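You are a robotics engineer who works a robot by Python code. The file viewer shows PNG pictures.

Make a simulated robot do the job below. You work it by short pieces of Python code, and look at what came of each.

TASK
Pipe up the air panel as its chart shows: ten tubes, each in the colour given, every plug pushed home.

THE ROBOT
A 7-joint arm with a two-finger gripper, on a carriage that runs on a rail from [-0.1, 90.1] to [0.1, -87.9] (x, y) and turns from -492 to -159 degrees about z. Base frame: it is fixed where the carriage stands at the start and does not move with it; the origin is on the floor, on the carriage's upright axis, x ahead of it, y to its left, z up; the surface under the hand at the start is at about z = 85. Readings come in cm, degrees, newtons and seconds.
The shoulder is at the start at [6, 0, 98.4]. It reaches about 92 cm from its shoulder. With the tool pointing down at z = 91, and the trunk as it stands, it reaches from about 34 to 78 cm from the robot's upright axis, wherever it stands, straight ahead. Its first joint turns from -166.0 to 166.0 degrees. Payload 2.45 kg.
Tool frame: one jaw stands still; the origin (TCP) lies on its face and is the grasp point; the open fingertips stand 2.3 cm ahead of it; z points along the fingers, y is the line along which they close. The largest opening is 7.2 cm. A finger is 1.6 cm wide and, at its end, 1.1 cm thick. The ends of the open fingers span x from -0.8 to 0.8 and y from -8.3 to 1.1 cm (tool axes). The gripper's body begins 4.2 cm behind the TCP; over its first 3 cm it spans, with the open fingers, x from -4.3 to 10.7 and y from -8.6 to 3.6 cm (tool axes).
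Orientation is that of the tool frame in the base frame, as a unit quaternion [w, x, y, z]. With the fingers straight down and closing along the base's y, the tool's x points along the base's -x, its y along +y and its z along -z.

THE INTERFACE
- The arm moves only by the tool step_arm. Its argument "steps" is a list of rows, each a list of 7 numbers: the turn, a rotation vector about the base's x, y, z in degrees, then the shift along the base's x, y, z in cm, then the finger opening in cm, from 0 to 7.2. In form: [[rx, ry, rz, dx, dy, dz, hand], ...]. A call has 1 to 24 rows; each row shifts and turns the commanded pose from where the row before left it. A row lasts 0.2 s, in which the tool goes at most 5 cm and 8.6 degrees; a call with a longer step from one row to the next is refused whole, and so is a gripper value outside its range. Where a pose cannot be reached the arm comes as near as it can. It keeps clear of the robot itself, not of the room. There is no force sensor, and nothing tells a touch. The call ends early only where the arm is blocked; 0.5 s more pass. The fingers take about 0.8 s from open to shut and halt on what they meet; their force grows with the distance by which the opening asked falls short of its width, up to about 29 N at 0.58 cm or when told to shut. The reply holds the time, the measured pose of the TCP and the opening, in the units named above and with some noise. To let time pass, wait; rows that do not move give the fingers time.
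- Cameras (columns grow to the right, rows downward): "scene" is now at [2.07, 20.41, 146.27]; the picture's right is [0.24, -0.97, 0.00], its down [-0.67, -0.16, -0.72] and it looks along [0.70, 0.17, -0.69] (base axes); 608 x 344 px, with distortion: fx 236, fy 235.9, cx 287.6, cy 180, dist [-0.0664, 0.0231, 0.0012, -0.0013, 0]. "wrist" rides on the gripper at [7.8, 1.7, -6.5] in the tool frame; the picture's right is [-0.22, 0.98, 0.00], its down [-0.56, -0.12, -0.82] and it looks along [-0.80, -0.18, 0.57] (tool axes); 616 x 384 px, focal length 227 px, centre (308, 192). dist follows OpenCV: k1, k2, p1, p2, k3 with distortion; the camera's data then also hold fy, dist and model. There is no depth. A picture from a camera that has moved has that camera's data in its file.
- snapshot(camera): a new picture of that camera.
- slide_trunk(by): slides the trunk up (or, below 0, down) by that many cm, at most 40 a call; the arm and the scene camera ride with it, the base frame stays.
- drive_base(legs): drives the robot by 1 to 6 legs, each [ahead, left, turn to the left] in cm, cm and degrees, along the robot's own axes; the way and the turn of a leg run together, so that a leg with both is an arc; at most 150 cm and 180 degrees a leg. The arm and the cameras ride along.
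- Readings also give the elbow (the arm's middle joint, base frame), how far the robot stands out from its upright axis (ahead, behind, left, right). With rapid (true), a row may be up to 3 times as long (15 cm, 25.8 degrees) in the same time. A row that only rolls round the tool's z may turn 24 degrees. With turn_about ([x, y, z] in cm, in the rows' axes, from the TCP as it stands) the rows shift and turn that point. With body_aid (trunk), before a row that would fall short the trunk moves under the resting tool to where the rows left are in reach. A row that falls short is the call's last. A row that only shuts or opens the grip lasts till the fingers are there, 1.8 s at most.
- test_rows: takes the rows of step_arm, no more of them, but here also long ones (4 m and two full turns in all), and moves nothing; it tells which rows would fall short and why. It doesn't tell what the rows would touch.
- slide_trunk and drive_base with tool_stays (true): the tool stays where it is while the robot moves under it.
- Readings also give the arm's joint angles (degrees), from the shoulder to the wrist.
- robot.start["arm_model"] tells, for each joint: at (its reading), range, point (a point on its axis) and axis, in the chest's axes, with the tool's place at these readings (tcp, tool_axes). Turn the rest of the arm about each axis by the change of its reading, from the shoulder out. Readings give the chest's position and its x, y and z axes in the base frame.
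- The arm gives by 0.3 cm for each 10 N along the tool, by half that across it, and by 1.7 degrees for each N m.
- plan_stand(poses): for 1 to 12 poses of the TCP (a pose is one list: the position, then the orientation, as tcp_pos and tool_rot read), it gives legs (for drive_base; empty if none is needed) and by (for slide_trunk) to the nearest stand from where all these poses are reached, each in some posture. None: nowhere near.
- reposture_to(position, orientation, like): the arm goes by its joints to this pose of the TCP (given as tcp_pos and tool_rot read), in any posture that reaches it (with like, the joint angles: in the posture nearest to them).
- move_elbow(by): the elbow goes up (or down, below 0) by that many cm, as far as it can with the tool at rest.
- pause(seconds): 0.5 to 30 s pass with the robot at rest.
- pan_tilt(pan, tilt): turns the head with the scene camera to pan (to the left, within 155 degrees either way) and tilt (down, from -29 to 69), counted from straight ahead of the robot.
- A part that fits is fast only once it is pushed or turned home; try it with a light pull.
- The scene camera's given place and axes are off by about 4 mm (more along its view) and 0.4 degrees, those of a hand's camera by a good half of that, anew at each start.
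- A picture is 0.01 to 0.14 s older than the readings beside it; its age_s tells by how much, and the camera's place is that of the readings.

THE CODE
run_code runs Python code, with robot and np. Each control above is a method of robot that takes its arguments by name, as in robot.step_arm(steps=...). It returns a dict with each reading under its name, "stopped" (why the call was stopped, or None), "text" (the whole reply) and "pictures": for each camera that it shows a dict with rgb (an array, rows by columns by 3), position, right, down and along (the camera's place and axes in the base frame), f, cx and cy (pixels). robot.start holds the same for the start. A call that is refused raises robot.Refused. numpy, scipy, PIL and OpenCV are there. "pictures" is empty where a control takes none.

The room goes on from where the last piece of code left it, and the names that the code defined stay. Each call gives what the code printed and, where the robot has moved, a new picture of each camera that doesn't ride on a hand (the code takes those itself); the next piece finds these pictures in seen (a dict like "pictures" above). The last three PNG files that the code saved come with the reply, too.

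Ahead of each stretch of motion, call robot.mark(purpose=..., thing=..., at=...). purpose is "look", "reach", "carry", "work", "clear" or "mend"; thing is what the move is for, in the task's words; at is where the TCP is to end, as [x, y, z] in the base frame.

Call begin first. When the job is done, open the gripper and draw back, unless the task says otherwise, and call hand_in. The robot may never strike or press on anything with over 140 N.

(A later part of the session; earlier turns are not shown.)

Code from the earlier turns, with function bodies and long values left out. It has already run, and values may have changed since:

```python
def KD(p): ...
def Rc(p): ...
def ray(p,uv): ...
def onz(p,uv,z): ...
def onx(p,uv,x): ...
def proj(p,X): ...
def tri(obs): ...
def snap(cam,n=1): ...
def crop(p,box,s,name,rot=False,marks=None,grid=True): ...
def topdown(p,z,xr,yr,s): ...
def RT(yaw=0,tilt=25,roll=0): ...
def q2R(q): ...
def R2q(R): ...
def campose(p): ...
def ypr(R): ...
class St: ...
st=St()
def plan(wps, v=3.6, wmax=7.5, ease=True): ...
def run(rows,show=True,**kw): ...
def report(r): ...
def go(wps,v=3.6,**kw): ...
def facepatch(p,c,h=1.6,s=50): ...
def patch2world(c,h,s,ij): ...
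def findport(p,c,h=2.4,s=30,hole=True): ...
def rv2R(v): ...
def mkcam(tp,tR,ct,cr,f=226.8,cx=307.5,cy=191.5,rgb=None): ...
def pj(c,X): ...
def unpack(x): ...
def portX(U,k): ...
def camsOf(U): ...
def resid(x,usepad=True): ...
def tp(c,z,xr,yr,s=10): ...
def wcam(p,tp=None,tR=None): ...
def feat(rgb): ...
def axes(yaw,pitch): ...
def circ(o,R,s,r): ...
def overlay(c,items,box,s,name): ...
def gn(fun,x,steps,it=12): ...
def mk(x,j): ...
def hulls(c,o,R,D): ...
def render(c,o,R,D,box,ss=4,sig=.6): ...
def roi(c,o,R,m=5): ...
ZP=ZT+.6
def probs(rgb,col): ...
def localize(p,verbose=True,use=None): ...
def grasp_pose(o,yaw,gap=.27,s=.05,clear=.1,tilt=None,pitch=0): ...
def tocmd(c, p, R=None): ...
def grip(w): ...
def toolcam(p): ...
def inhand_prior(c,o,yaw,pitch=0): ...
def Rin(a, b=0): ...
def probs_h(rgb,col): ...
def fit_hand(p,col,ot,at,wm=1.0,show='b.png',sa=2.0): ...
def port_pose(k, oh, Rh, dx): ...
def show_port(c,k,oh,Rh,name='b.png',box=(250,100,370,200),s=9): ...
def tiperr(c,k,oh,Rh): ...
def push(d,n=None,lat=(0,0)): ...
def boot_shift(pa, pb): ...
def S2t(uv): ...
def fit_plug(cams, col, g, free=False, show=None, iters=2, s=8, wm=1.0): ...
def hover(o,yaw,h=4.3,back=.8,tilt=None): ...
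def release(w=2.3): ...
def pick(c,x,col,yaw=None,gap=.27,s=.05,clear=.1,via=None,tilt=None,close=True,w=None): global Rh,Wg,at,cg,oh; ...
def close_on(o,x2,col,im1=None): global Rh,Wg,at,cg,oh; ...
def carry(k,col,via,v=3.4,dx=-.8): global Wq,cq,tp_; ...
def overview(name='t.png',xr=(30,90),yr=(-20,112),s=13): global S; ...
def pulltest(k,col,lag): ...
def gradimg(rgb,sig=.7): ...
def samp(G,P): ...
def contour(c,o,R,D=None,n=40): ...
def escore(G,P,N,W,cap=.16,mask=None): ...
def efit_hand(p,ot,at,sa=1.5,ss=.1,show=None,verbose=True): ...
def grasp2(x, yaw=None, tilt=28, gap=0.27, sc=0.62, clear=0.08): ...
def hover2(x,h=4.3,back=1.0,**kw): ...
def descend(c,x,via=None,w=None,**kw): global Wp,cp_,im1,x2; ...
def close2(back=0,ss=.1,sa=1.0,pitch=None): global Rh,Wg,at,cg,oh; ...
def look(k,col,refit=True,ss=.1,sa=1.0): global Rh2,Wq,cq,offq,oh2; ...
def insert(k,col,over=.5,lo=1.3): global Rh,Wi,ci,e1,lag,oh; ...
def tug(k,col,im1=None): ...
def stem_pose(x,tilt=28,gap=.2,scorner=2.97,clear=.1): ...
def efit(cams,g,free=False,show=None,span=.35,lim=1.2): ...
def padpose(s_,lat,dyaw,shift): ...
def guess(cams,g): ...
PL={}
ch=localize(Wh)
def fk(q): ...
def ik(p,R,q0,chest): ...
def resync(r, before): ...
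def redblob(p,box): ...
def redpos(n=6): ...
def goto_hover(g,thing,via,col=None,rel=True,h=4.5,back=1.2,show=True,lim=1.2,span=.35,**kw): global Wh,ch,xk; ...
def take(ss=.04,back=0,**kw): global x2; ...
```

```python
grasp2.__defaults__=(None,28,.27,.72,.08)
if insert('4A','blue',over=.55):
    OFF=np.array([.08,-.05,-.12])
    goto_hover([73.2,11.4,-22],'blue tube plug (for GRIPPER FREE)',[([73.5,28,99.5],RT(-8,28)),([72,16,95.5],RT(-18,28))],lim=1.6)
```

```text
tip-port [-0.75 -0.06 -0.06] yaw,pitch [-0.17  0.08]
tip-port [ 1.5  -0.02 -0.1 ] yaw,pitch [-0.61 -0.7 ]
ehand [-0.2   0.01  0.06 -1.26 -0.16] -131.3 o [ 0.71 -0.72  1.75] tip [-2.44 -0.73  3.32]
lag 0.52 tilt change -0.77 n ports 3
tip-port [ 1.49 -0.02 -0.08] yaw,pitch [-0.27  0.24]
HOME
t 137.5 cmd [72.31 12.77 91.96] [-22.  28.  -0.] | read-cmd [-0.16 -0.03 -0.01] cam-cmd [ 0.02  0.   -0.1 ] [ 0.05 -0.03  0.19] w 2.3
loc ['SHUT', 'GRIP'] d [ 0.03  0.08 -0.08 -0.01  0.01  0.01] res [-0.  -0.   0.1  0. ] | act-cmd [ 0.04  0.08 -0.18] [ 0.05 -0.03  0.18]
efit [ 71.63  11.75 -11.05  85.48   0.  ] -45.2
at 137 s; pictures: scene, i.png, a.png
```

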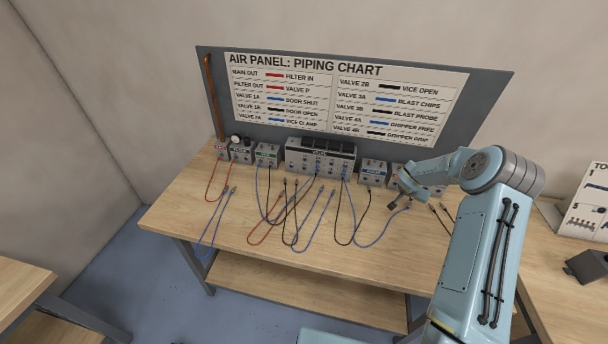

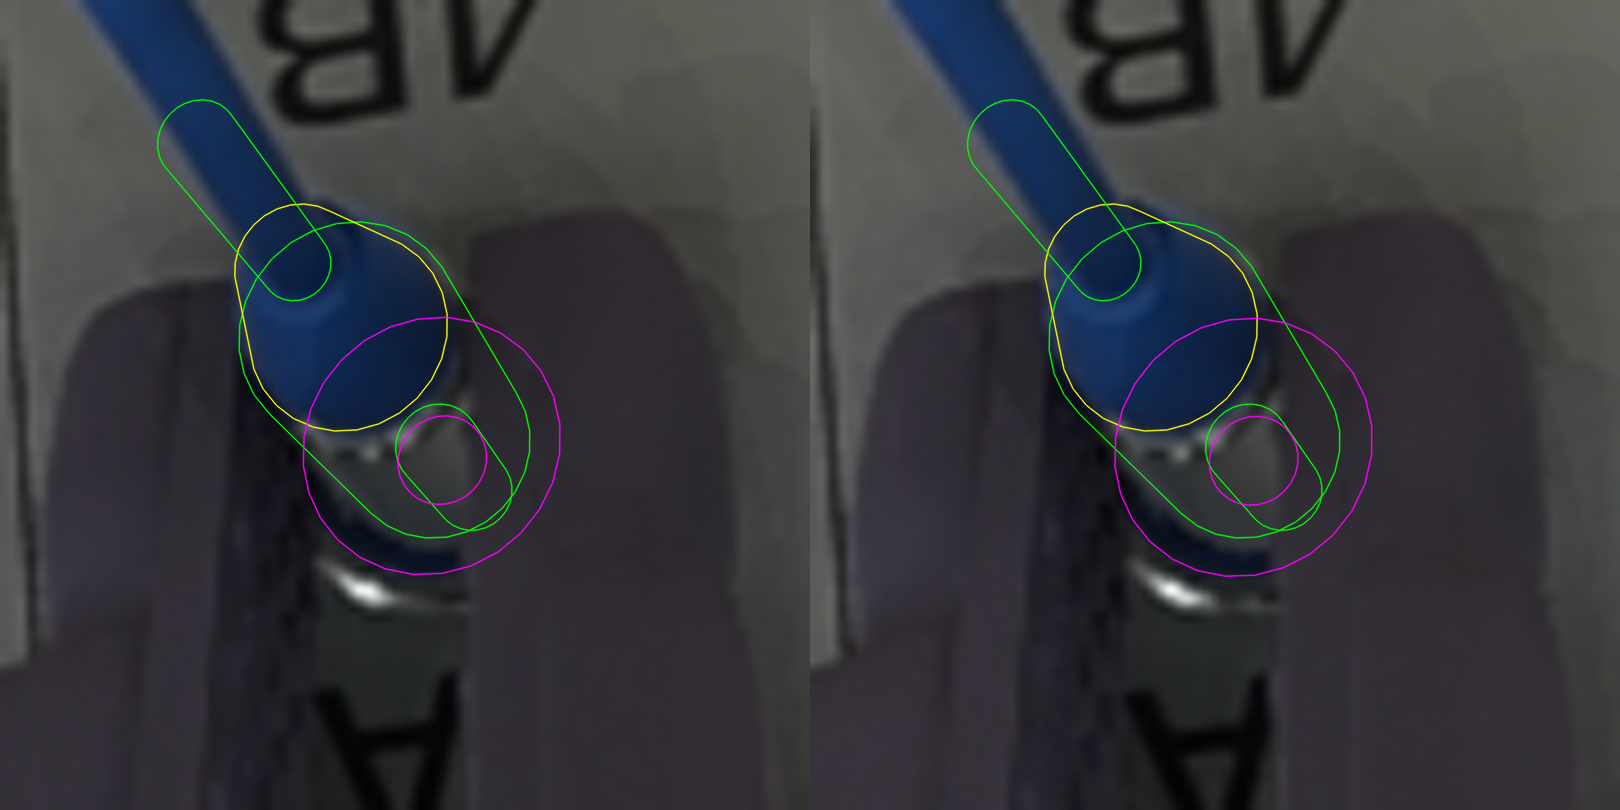

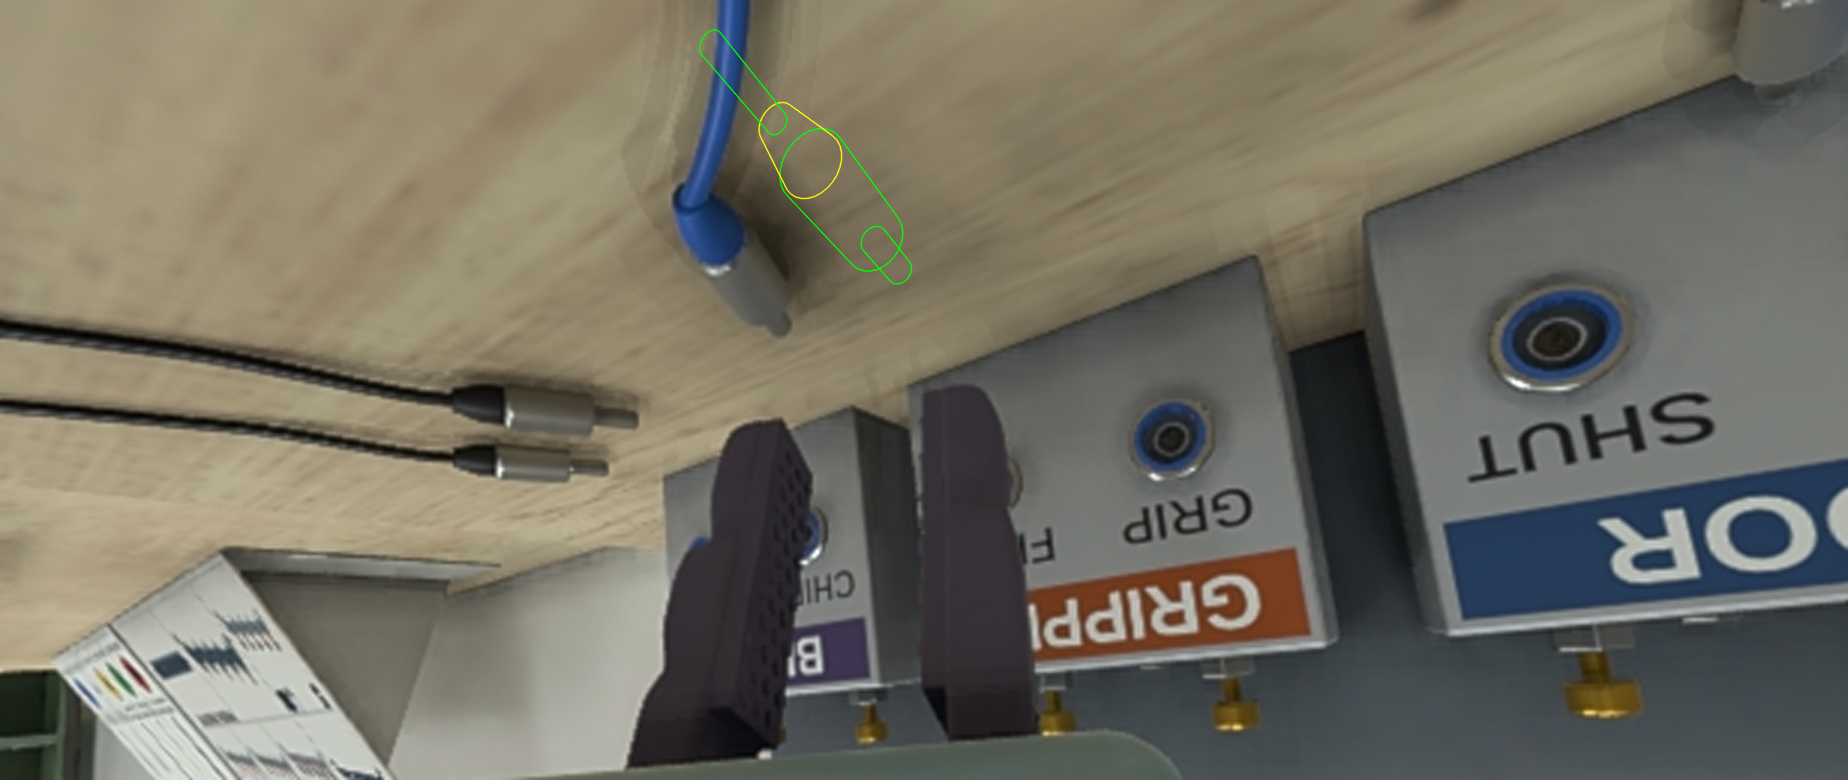

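```python
def seed(c,ub,ut,show='a.png'):
    a=onz(c,ub,ZP); b=onz(c,ut,ZP); x=efit([c],[a[0],a[1],np.degrees(np.arctan2(b[1]-a[1],b[0]-a[0]))],span=.2)
    if show: overlay(c,[(np.array([x[0],x[1],x[3]]),axes(x[2],0))],(150,0,460,190),4,show)
    return x
xk=seed(ch,(238,79),(260,108))
if take(via=lambda cp,cR:[(cp+[-.1,0,2.6],cR,None)]):
    carry('FREE','blue',[(st.p+[0,0,2.5],None)],v=2.2)
```

```text
efit [ 71.81   9.19 -25.7   85.48   0.  ] -192.7
grasp [72.16 10.04 87.34] body corner x 75.11
efit [ 71.82   9.17 -25.66  85.46   0.61] -329.3
before closing: plug in tool [ 0.83 -0.96  1.76] finger corner over table 0.14
t 139.7 cmd [72.12  9.96 87.52] [-25.76  28.04  -0.17] | read-cmd [-0.14 -0.01 -0.05] cam-cmd [ 0.03 -0.03 -0.05] [ 0.1   0.07 -0.01] w 1.12
ehand [ 0.02 -0.03  0.03 -0.56 -0.15] -121.4 o [ 0.8  -0.73  1.73] tip [-2.33 -0.74  3.35]
t 141.8 cmd [76.39 10.39 90.88] [ 0.15 27.53 -0.  ] | read-cmd [-0.34 -0.13 -0.02] cam-cmd [-0.17  0.02 -0.11] [ 0.1   0.19 -0.25] w 1.12
loc ['SHUT', 'GRIP', 'CHIPS', 'PROBE'] d [-0.01 -0.1   0.07 -0.   -0.   -0.08] res [-0.1  0.   0.1 -0.   0.1 -0.1 -0.2  0.1] | act-cmd [-0.18 -0.08 -0.04] [ 0.02  0.19 -0.25]
ehand [-0.02 -0.01 -0.01 -1.52 -0.29] -126.7 o [ 0.82 -0.73  1.73] tip [-2.35 -0.74  3.27]
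tip-port [-1.07 -0.05  0.18] yaw,pitch [-0.11  1.71]
at 142 s; pictures: scene, a.png, g.png, b.png
```

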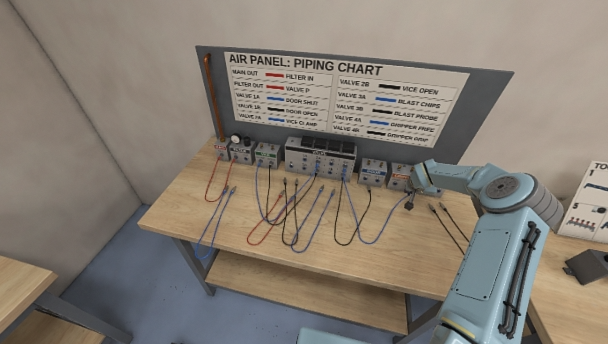

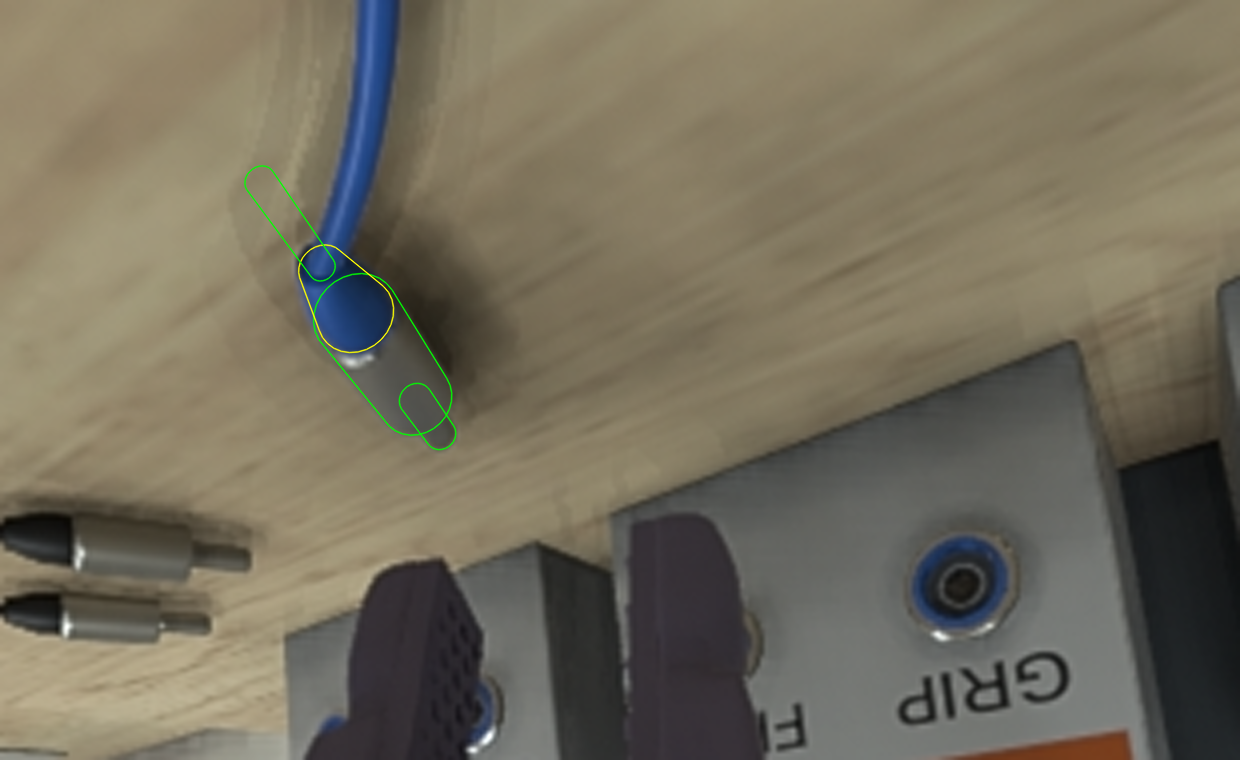

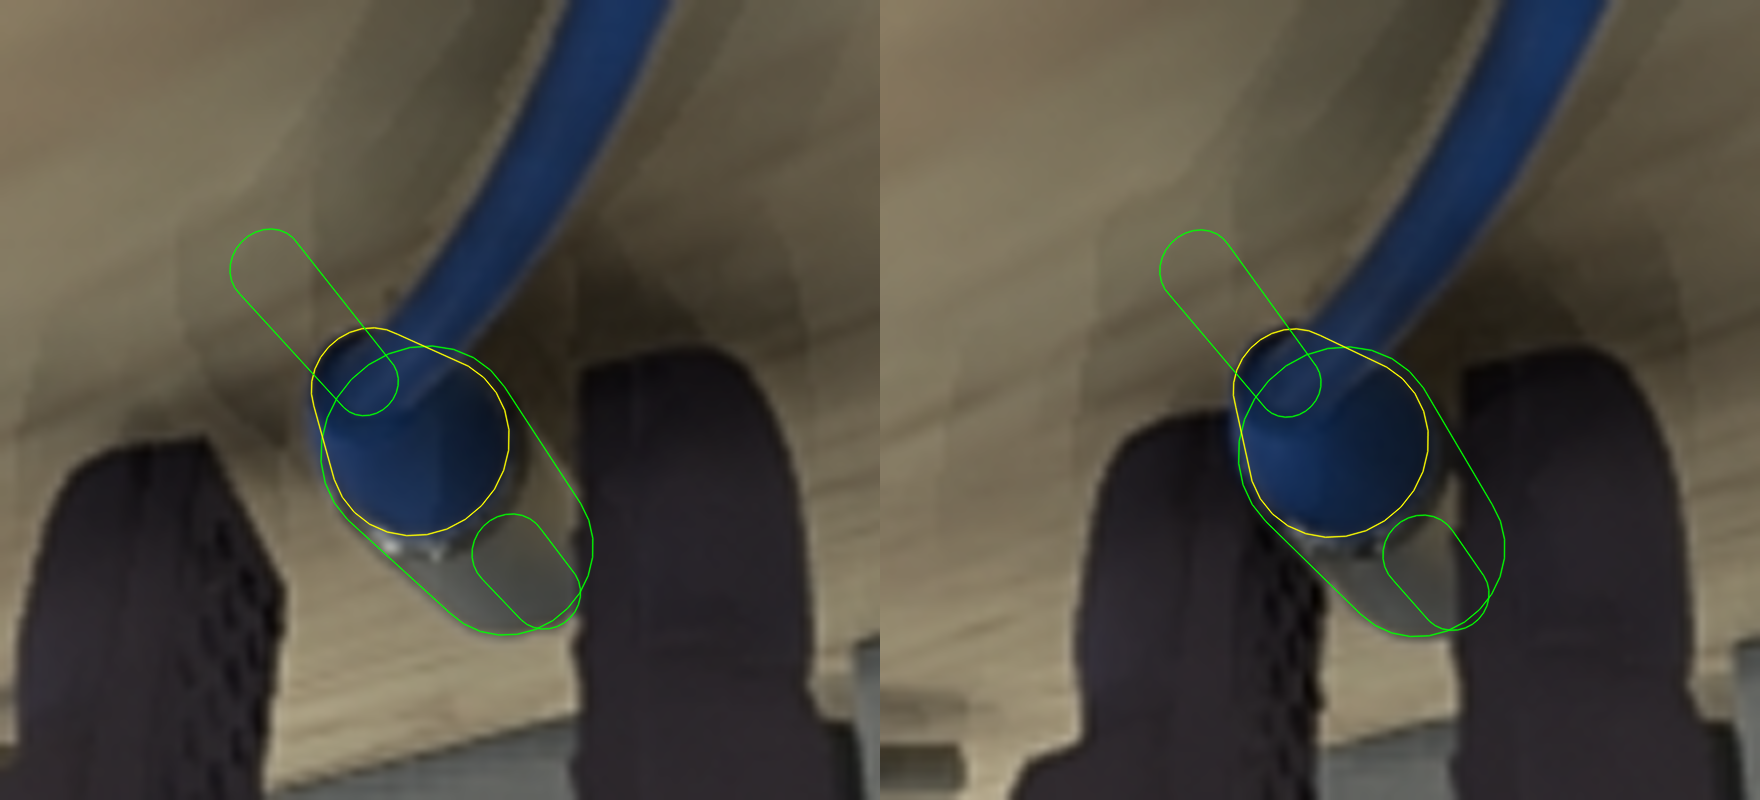

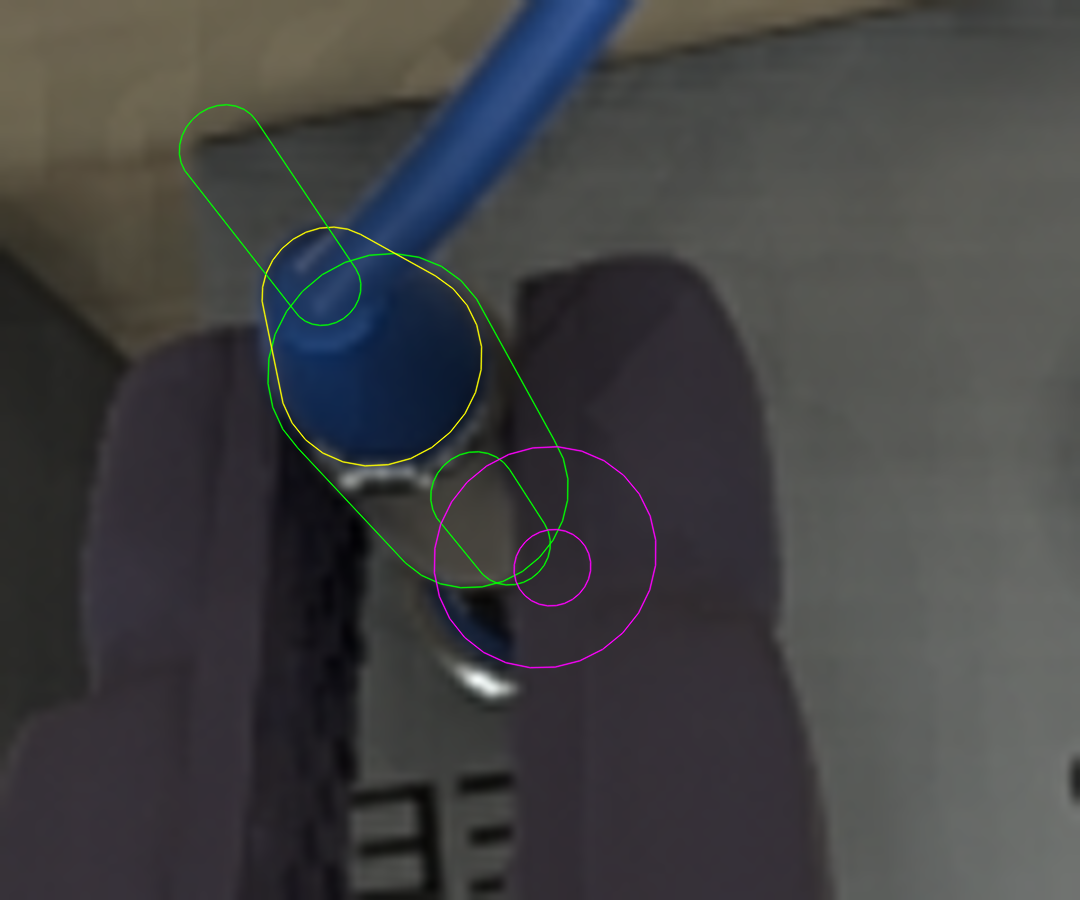

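```python
OFF=np.array([-.02,-.07,-.08])
if insert('FREE','blue',over=.55):
    goto_hover(PL['K3b'],'black tube plug (for GRIPPER GRIP)',[([75,18,95.5],RT(5,28))])
    overview(xr=(30,88),yr=(-20,65),s=14)
```

```text
tip-port [-1.05 -0.03  0.1 ] yaw,pitch [0.02 0.19]
tip-port [ 1.58 -0.1  -0.08] yaw,pitch [-0.42 -0.6 ]
ehand [-0.02 -0.02 -0.03 -1.96 -0.3 ] -142.1 o [ 0.82 -0.74  1.74] tip [-2.35 -0.76  3.26]
lag 0.44 tilt change -0.79 n ports 4
tip-port [ 1.59 -0.09 -0.07] yaw,pitch [-0.33  0.04]
HOME
t 147.1 cmd [76.02 25.45 91.92] [10.84 28.   -0.  ] | read-cmd [-0.26 -0.09 -0.06] cam-cmd [-0.19 -0.04  0.01] [-0.27 -0.22  0.06] w 2.33
loc ['3B', 'GRIP'] d [ 0.02 -0.06 -0.17 -0.03  0.01 -0.01] res [-0. -0. -0.  0.] | act-cmd [-0.17 -0.1  -0.16] [-0.28 -0.23  0.03]
efit [77.48 24.71 12.32 85.48  0.  ] -139.1
at 147 s; pictures: scene, i.png, a.png, t.png
```

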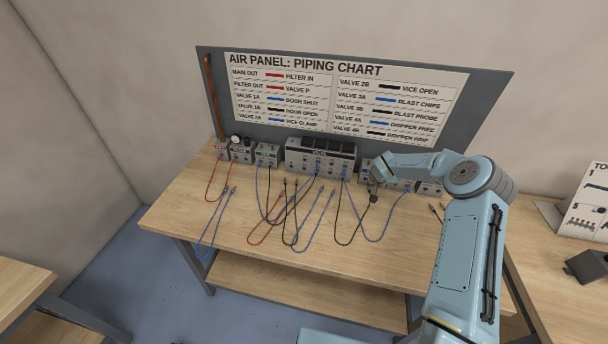

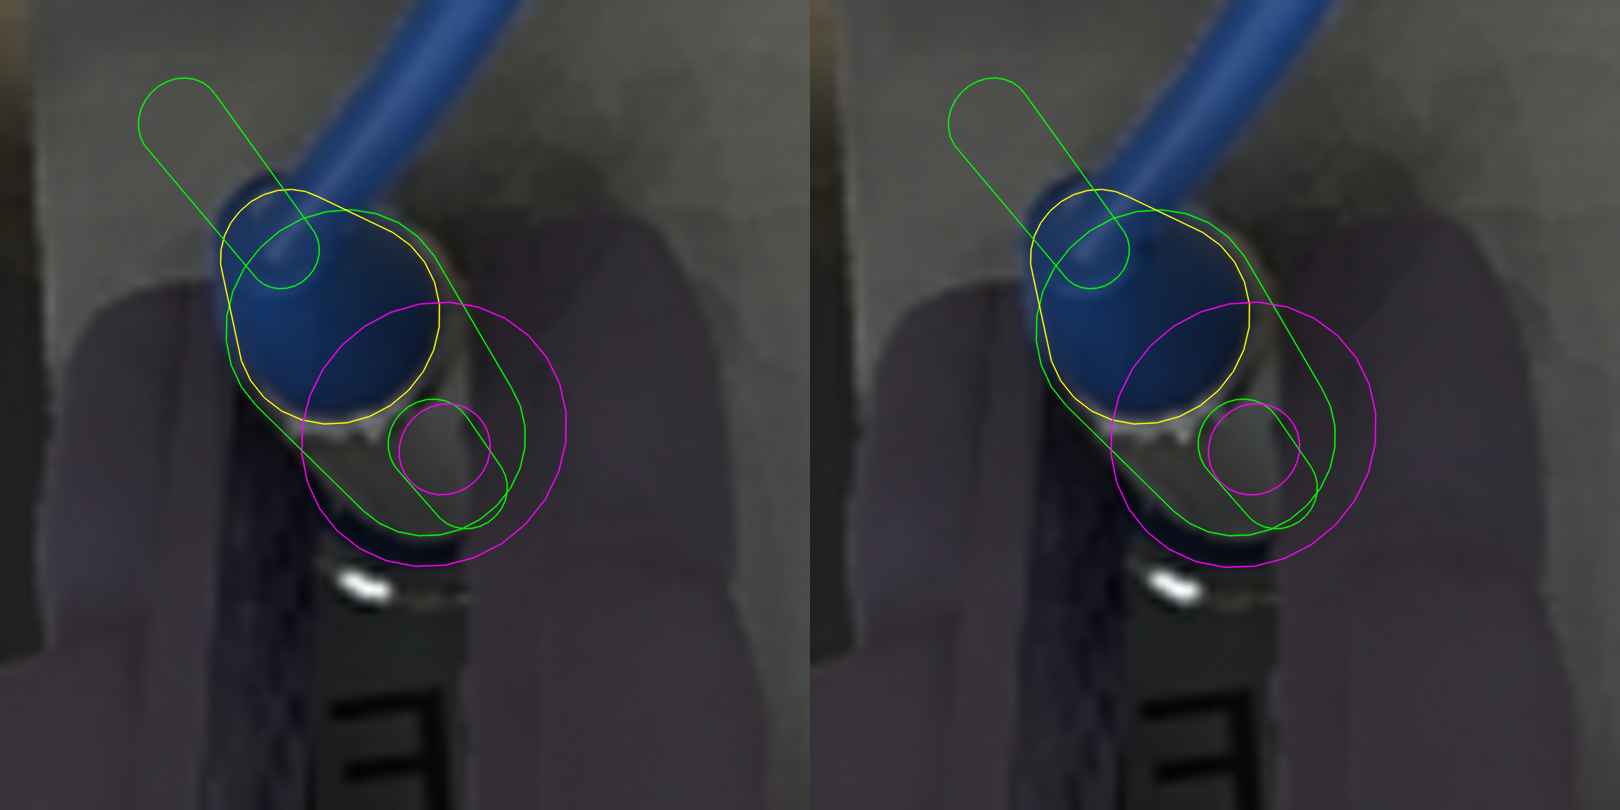

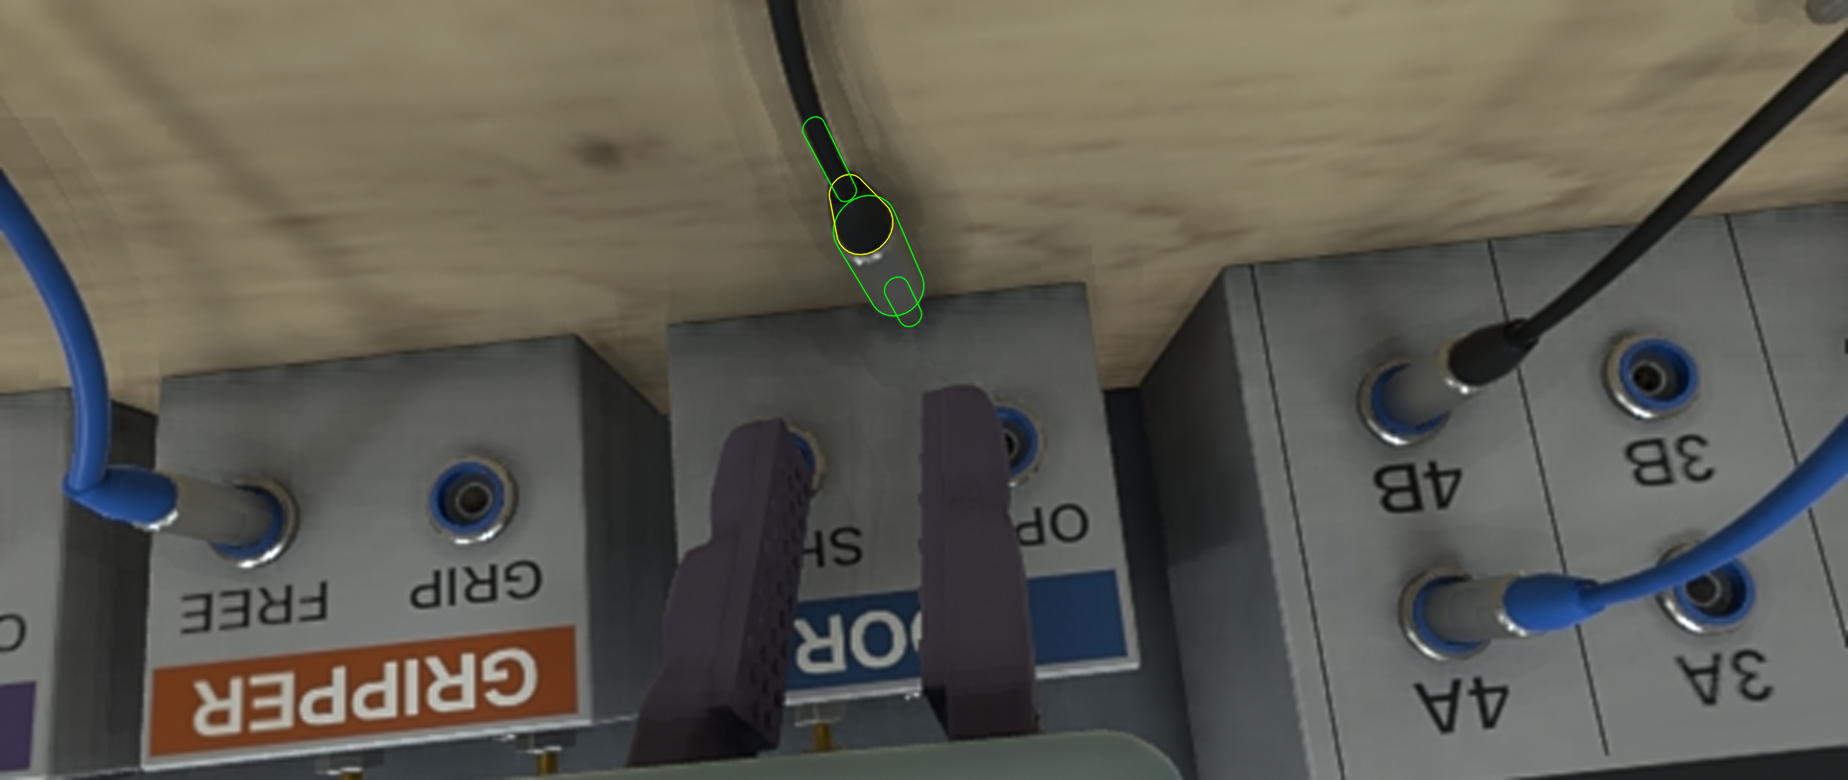

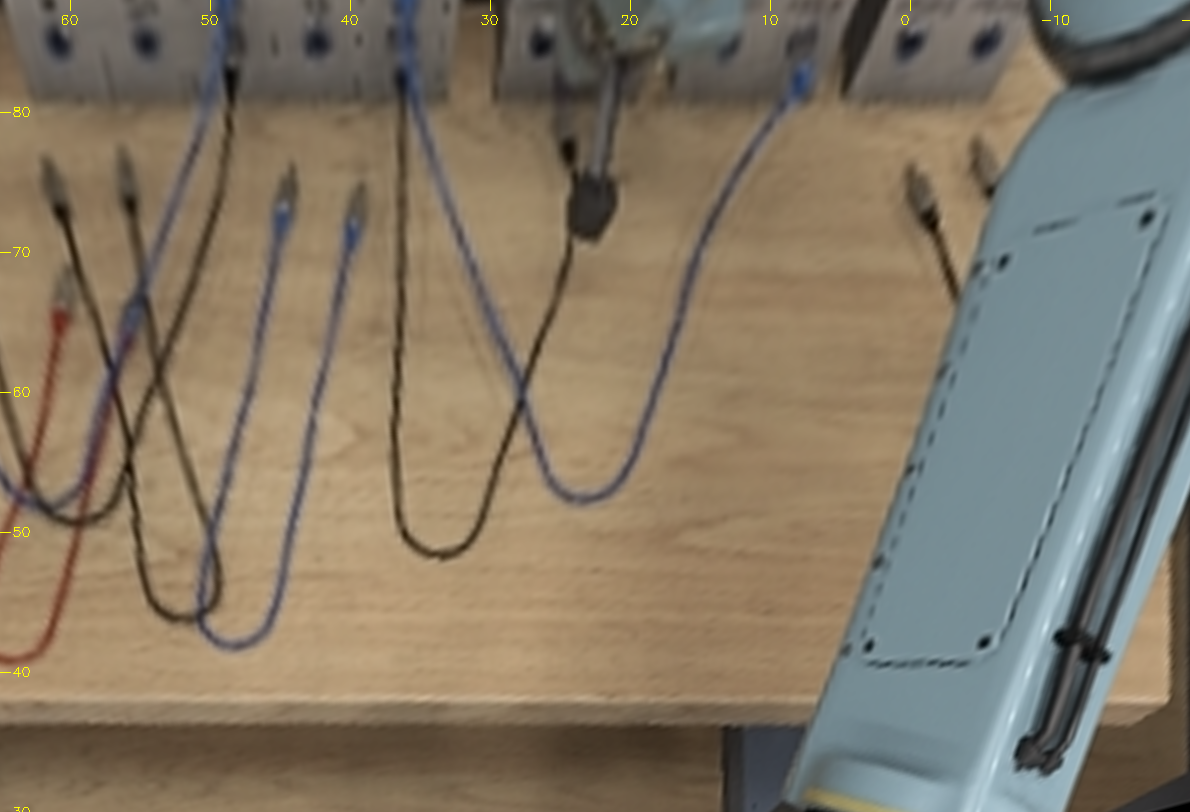

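```python
OFF=np.array([-.12,-.08,-.1])
if take():
    carry('GRIP','black',[(st.p+[-1.5,-0.3,2.5],None),([73.8,19.5,92.3],RT(3,28))],v=2.4)
```

```text
grasp [77.24 25.6  87.34] body corner x 80.64
efit [77.58 24.77 11.91 85.41  1.11] -233.0
before closing: plug in tool [ 0.8  -0.99  1.86] finger corner over table 0.16
t 149.2 cmd [77.41 25.71 87.51] [12.6  28.23 -0.04] | read-cmd [-0.3  -0.04 -0.02] cam-cmd [-0.16  0.05  0.  ] [-0.25 -0.12  0.11] w 1.18
ehand [-0.02 -0.05  0.04 -1.11 -0.39] -103.6 o [ 0.82 -0.75  1.75] tip [-2.31 -0.77  3.35]
t 151.4 cmd [76.61 15.59 90.9 ] [ 0.39 27.   -0.  ] | read-cmd [-0.03  0.14 -0.2 ] cam-cmd [-0.05  0.01 -0.21] [-0.04  0.1  -0.09] w 1.18
loc ['DOPEN', 'SHUT', 'CHIPS', 'PROBE'] d [ 0.08  0.04  0.02 -0.06 -0.   -0.09] res [-0.2 -0.   0.2  0.   0.3 -0.  -0.3  0.1] | act-cmd [ 0.03  0.05 -0.19] [-0.13  0.1  -0.15]
ehand [-0.01 -0.03  0.   -0.71 -0.12] -122.0 o [ 0.83 -0.75  1.75] tip [-2.32 -0.76  3.31]
tip-port [-0.66  0.11 -0.04] yaw,pitch [0.14 0.81]
at 151 s; pictures: scene, g.png, b.png
```

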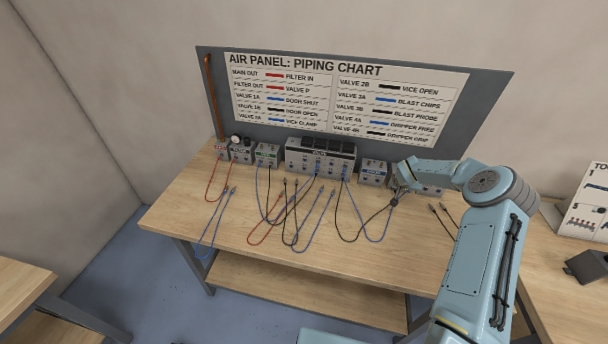

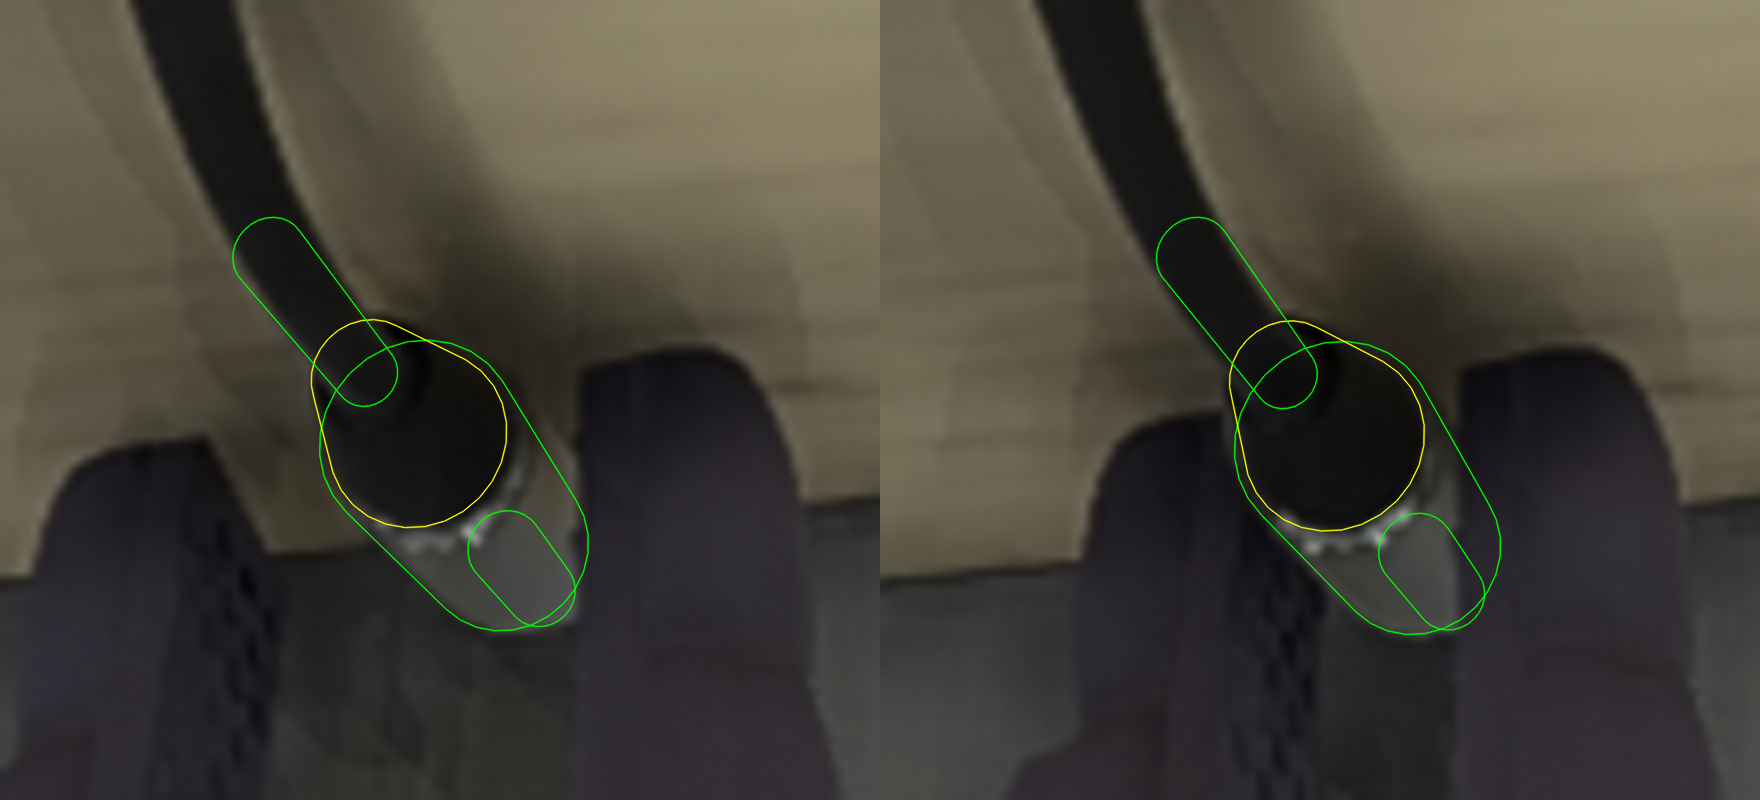

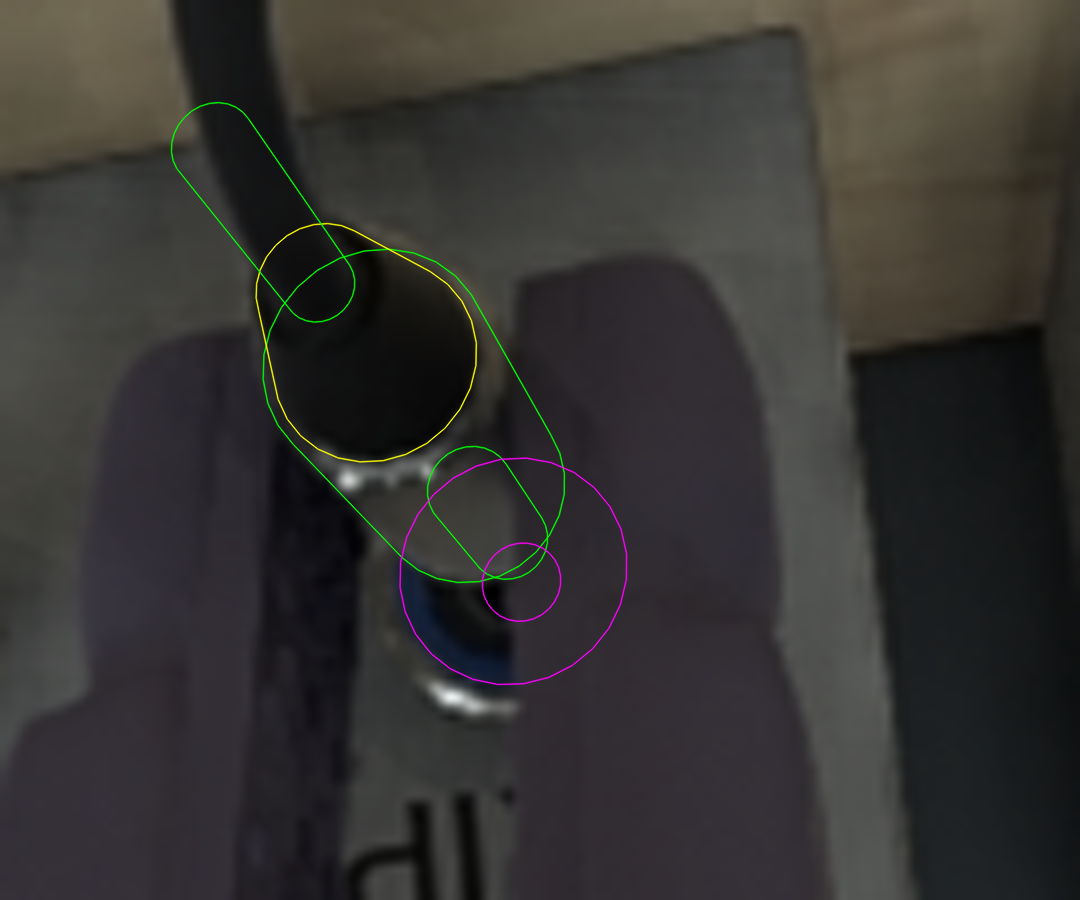

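```python
OFF=np.array([0,-.03,-.14])
if insert('GRIP','black',over=.55):
    goto_hover(PL['B3b'],'blue tube plug (for BLAST CHIPS)',[([73,26,99],RT(-5,28)),([70,39,99],RT(-11,28))],h=5.5)
    overview(xr=(30,88),yr=(-20,65),s=14)
```

```text
tip-port [-0.65  0.12 -0.08] yaw,pitch [-0.13  0.1 ]
tip-port [ 1.64 -0.07 -0.05] yaw,pitch [-0.33 -0.57]
ehand [-0.04 -0.02  0.01 -0.36 -0.38] -126.7 o [ 0.86 -0.75  1.72] tip [-2.29 -0.77  3.3 ]
lag 0.39 tilt change -0.67 n ports 3
tip-port [ 1.64 -0.07 -0.04] yaw,pitch [-0.07  0.2 ]
HOME
t 156.9 cmd [70.26 41.28 92.98] [-11.67  28.     0.  ] | read-cmd [-0.21 -0.19 -0.24] cam-cmd [-0.05 -0.13 -0.22] [0.09 0.14 0.13] w 2.27
loc ['1A', '3B', '3A', 'DOPEN', 'SHUT'] d [ 0.06 -0.   -0.15 -0.01  0.01  0.01] res [ 0.  -0.  -0.   0.  -0.  -0.1  1.4  0.5 -0.  -0.2] | act-cmd [ 0.01 -0.13 -0.37] [0.11 0.13 0.12]
efit [ 71.3   40.08 -11.3   85.48   0.  ] -200.4
at 157 s; pictures: scene, i.png, a.png, t.png
```

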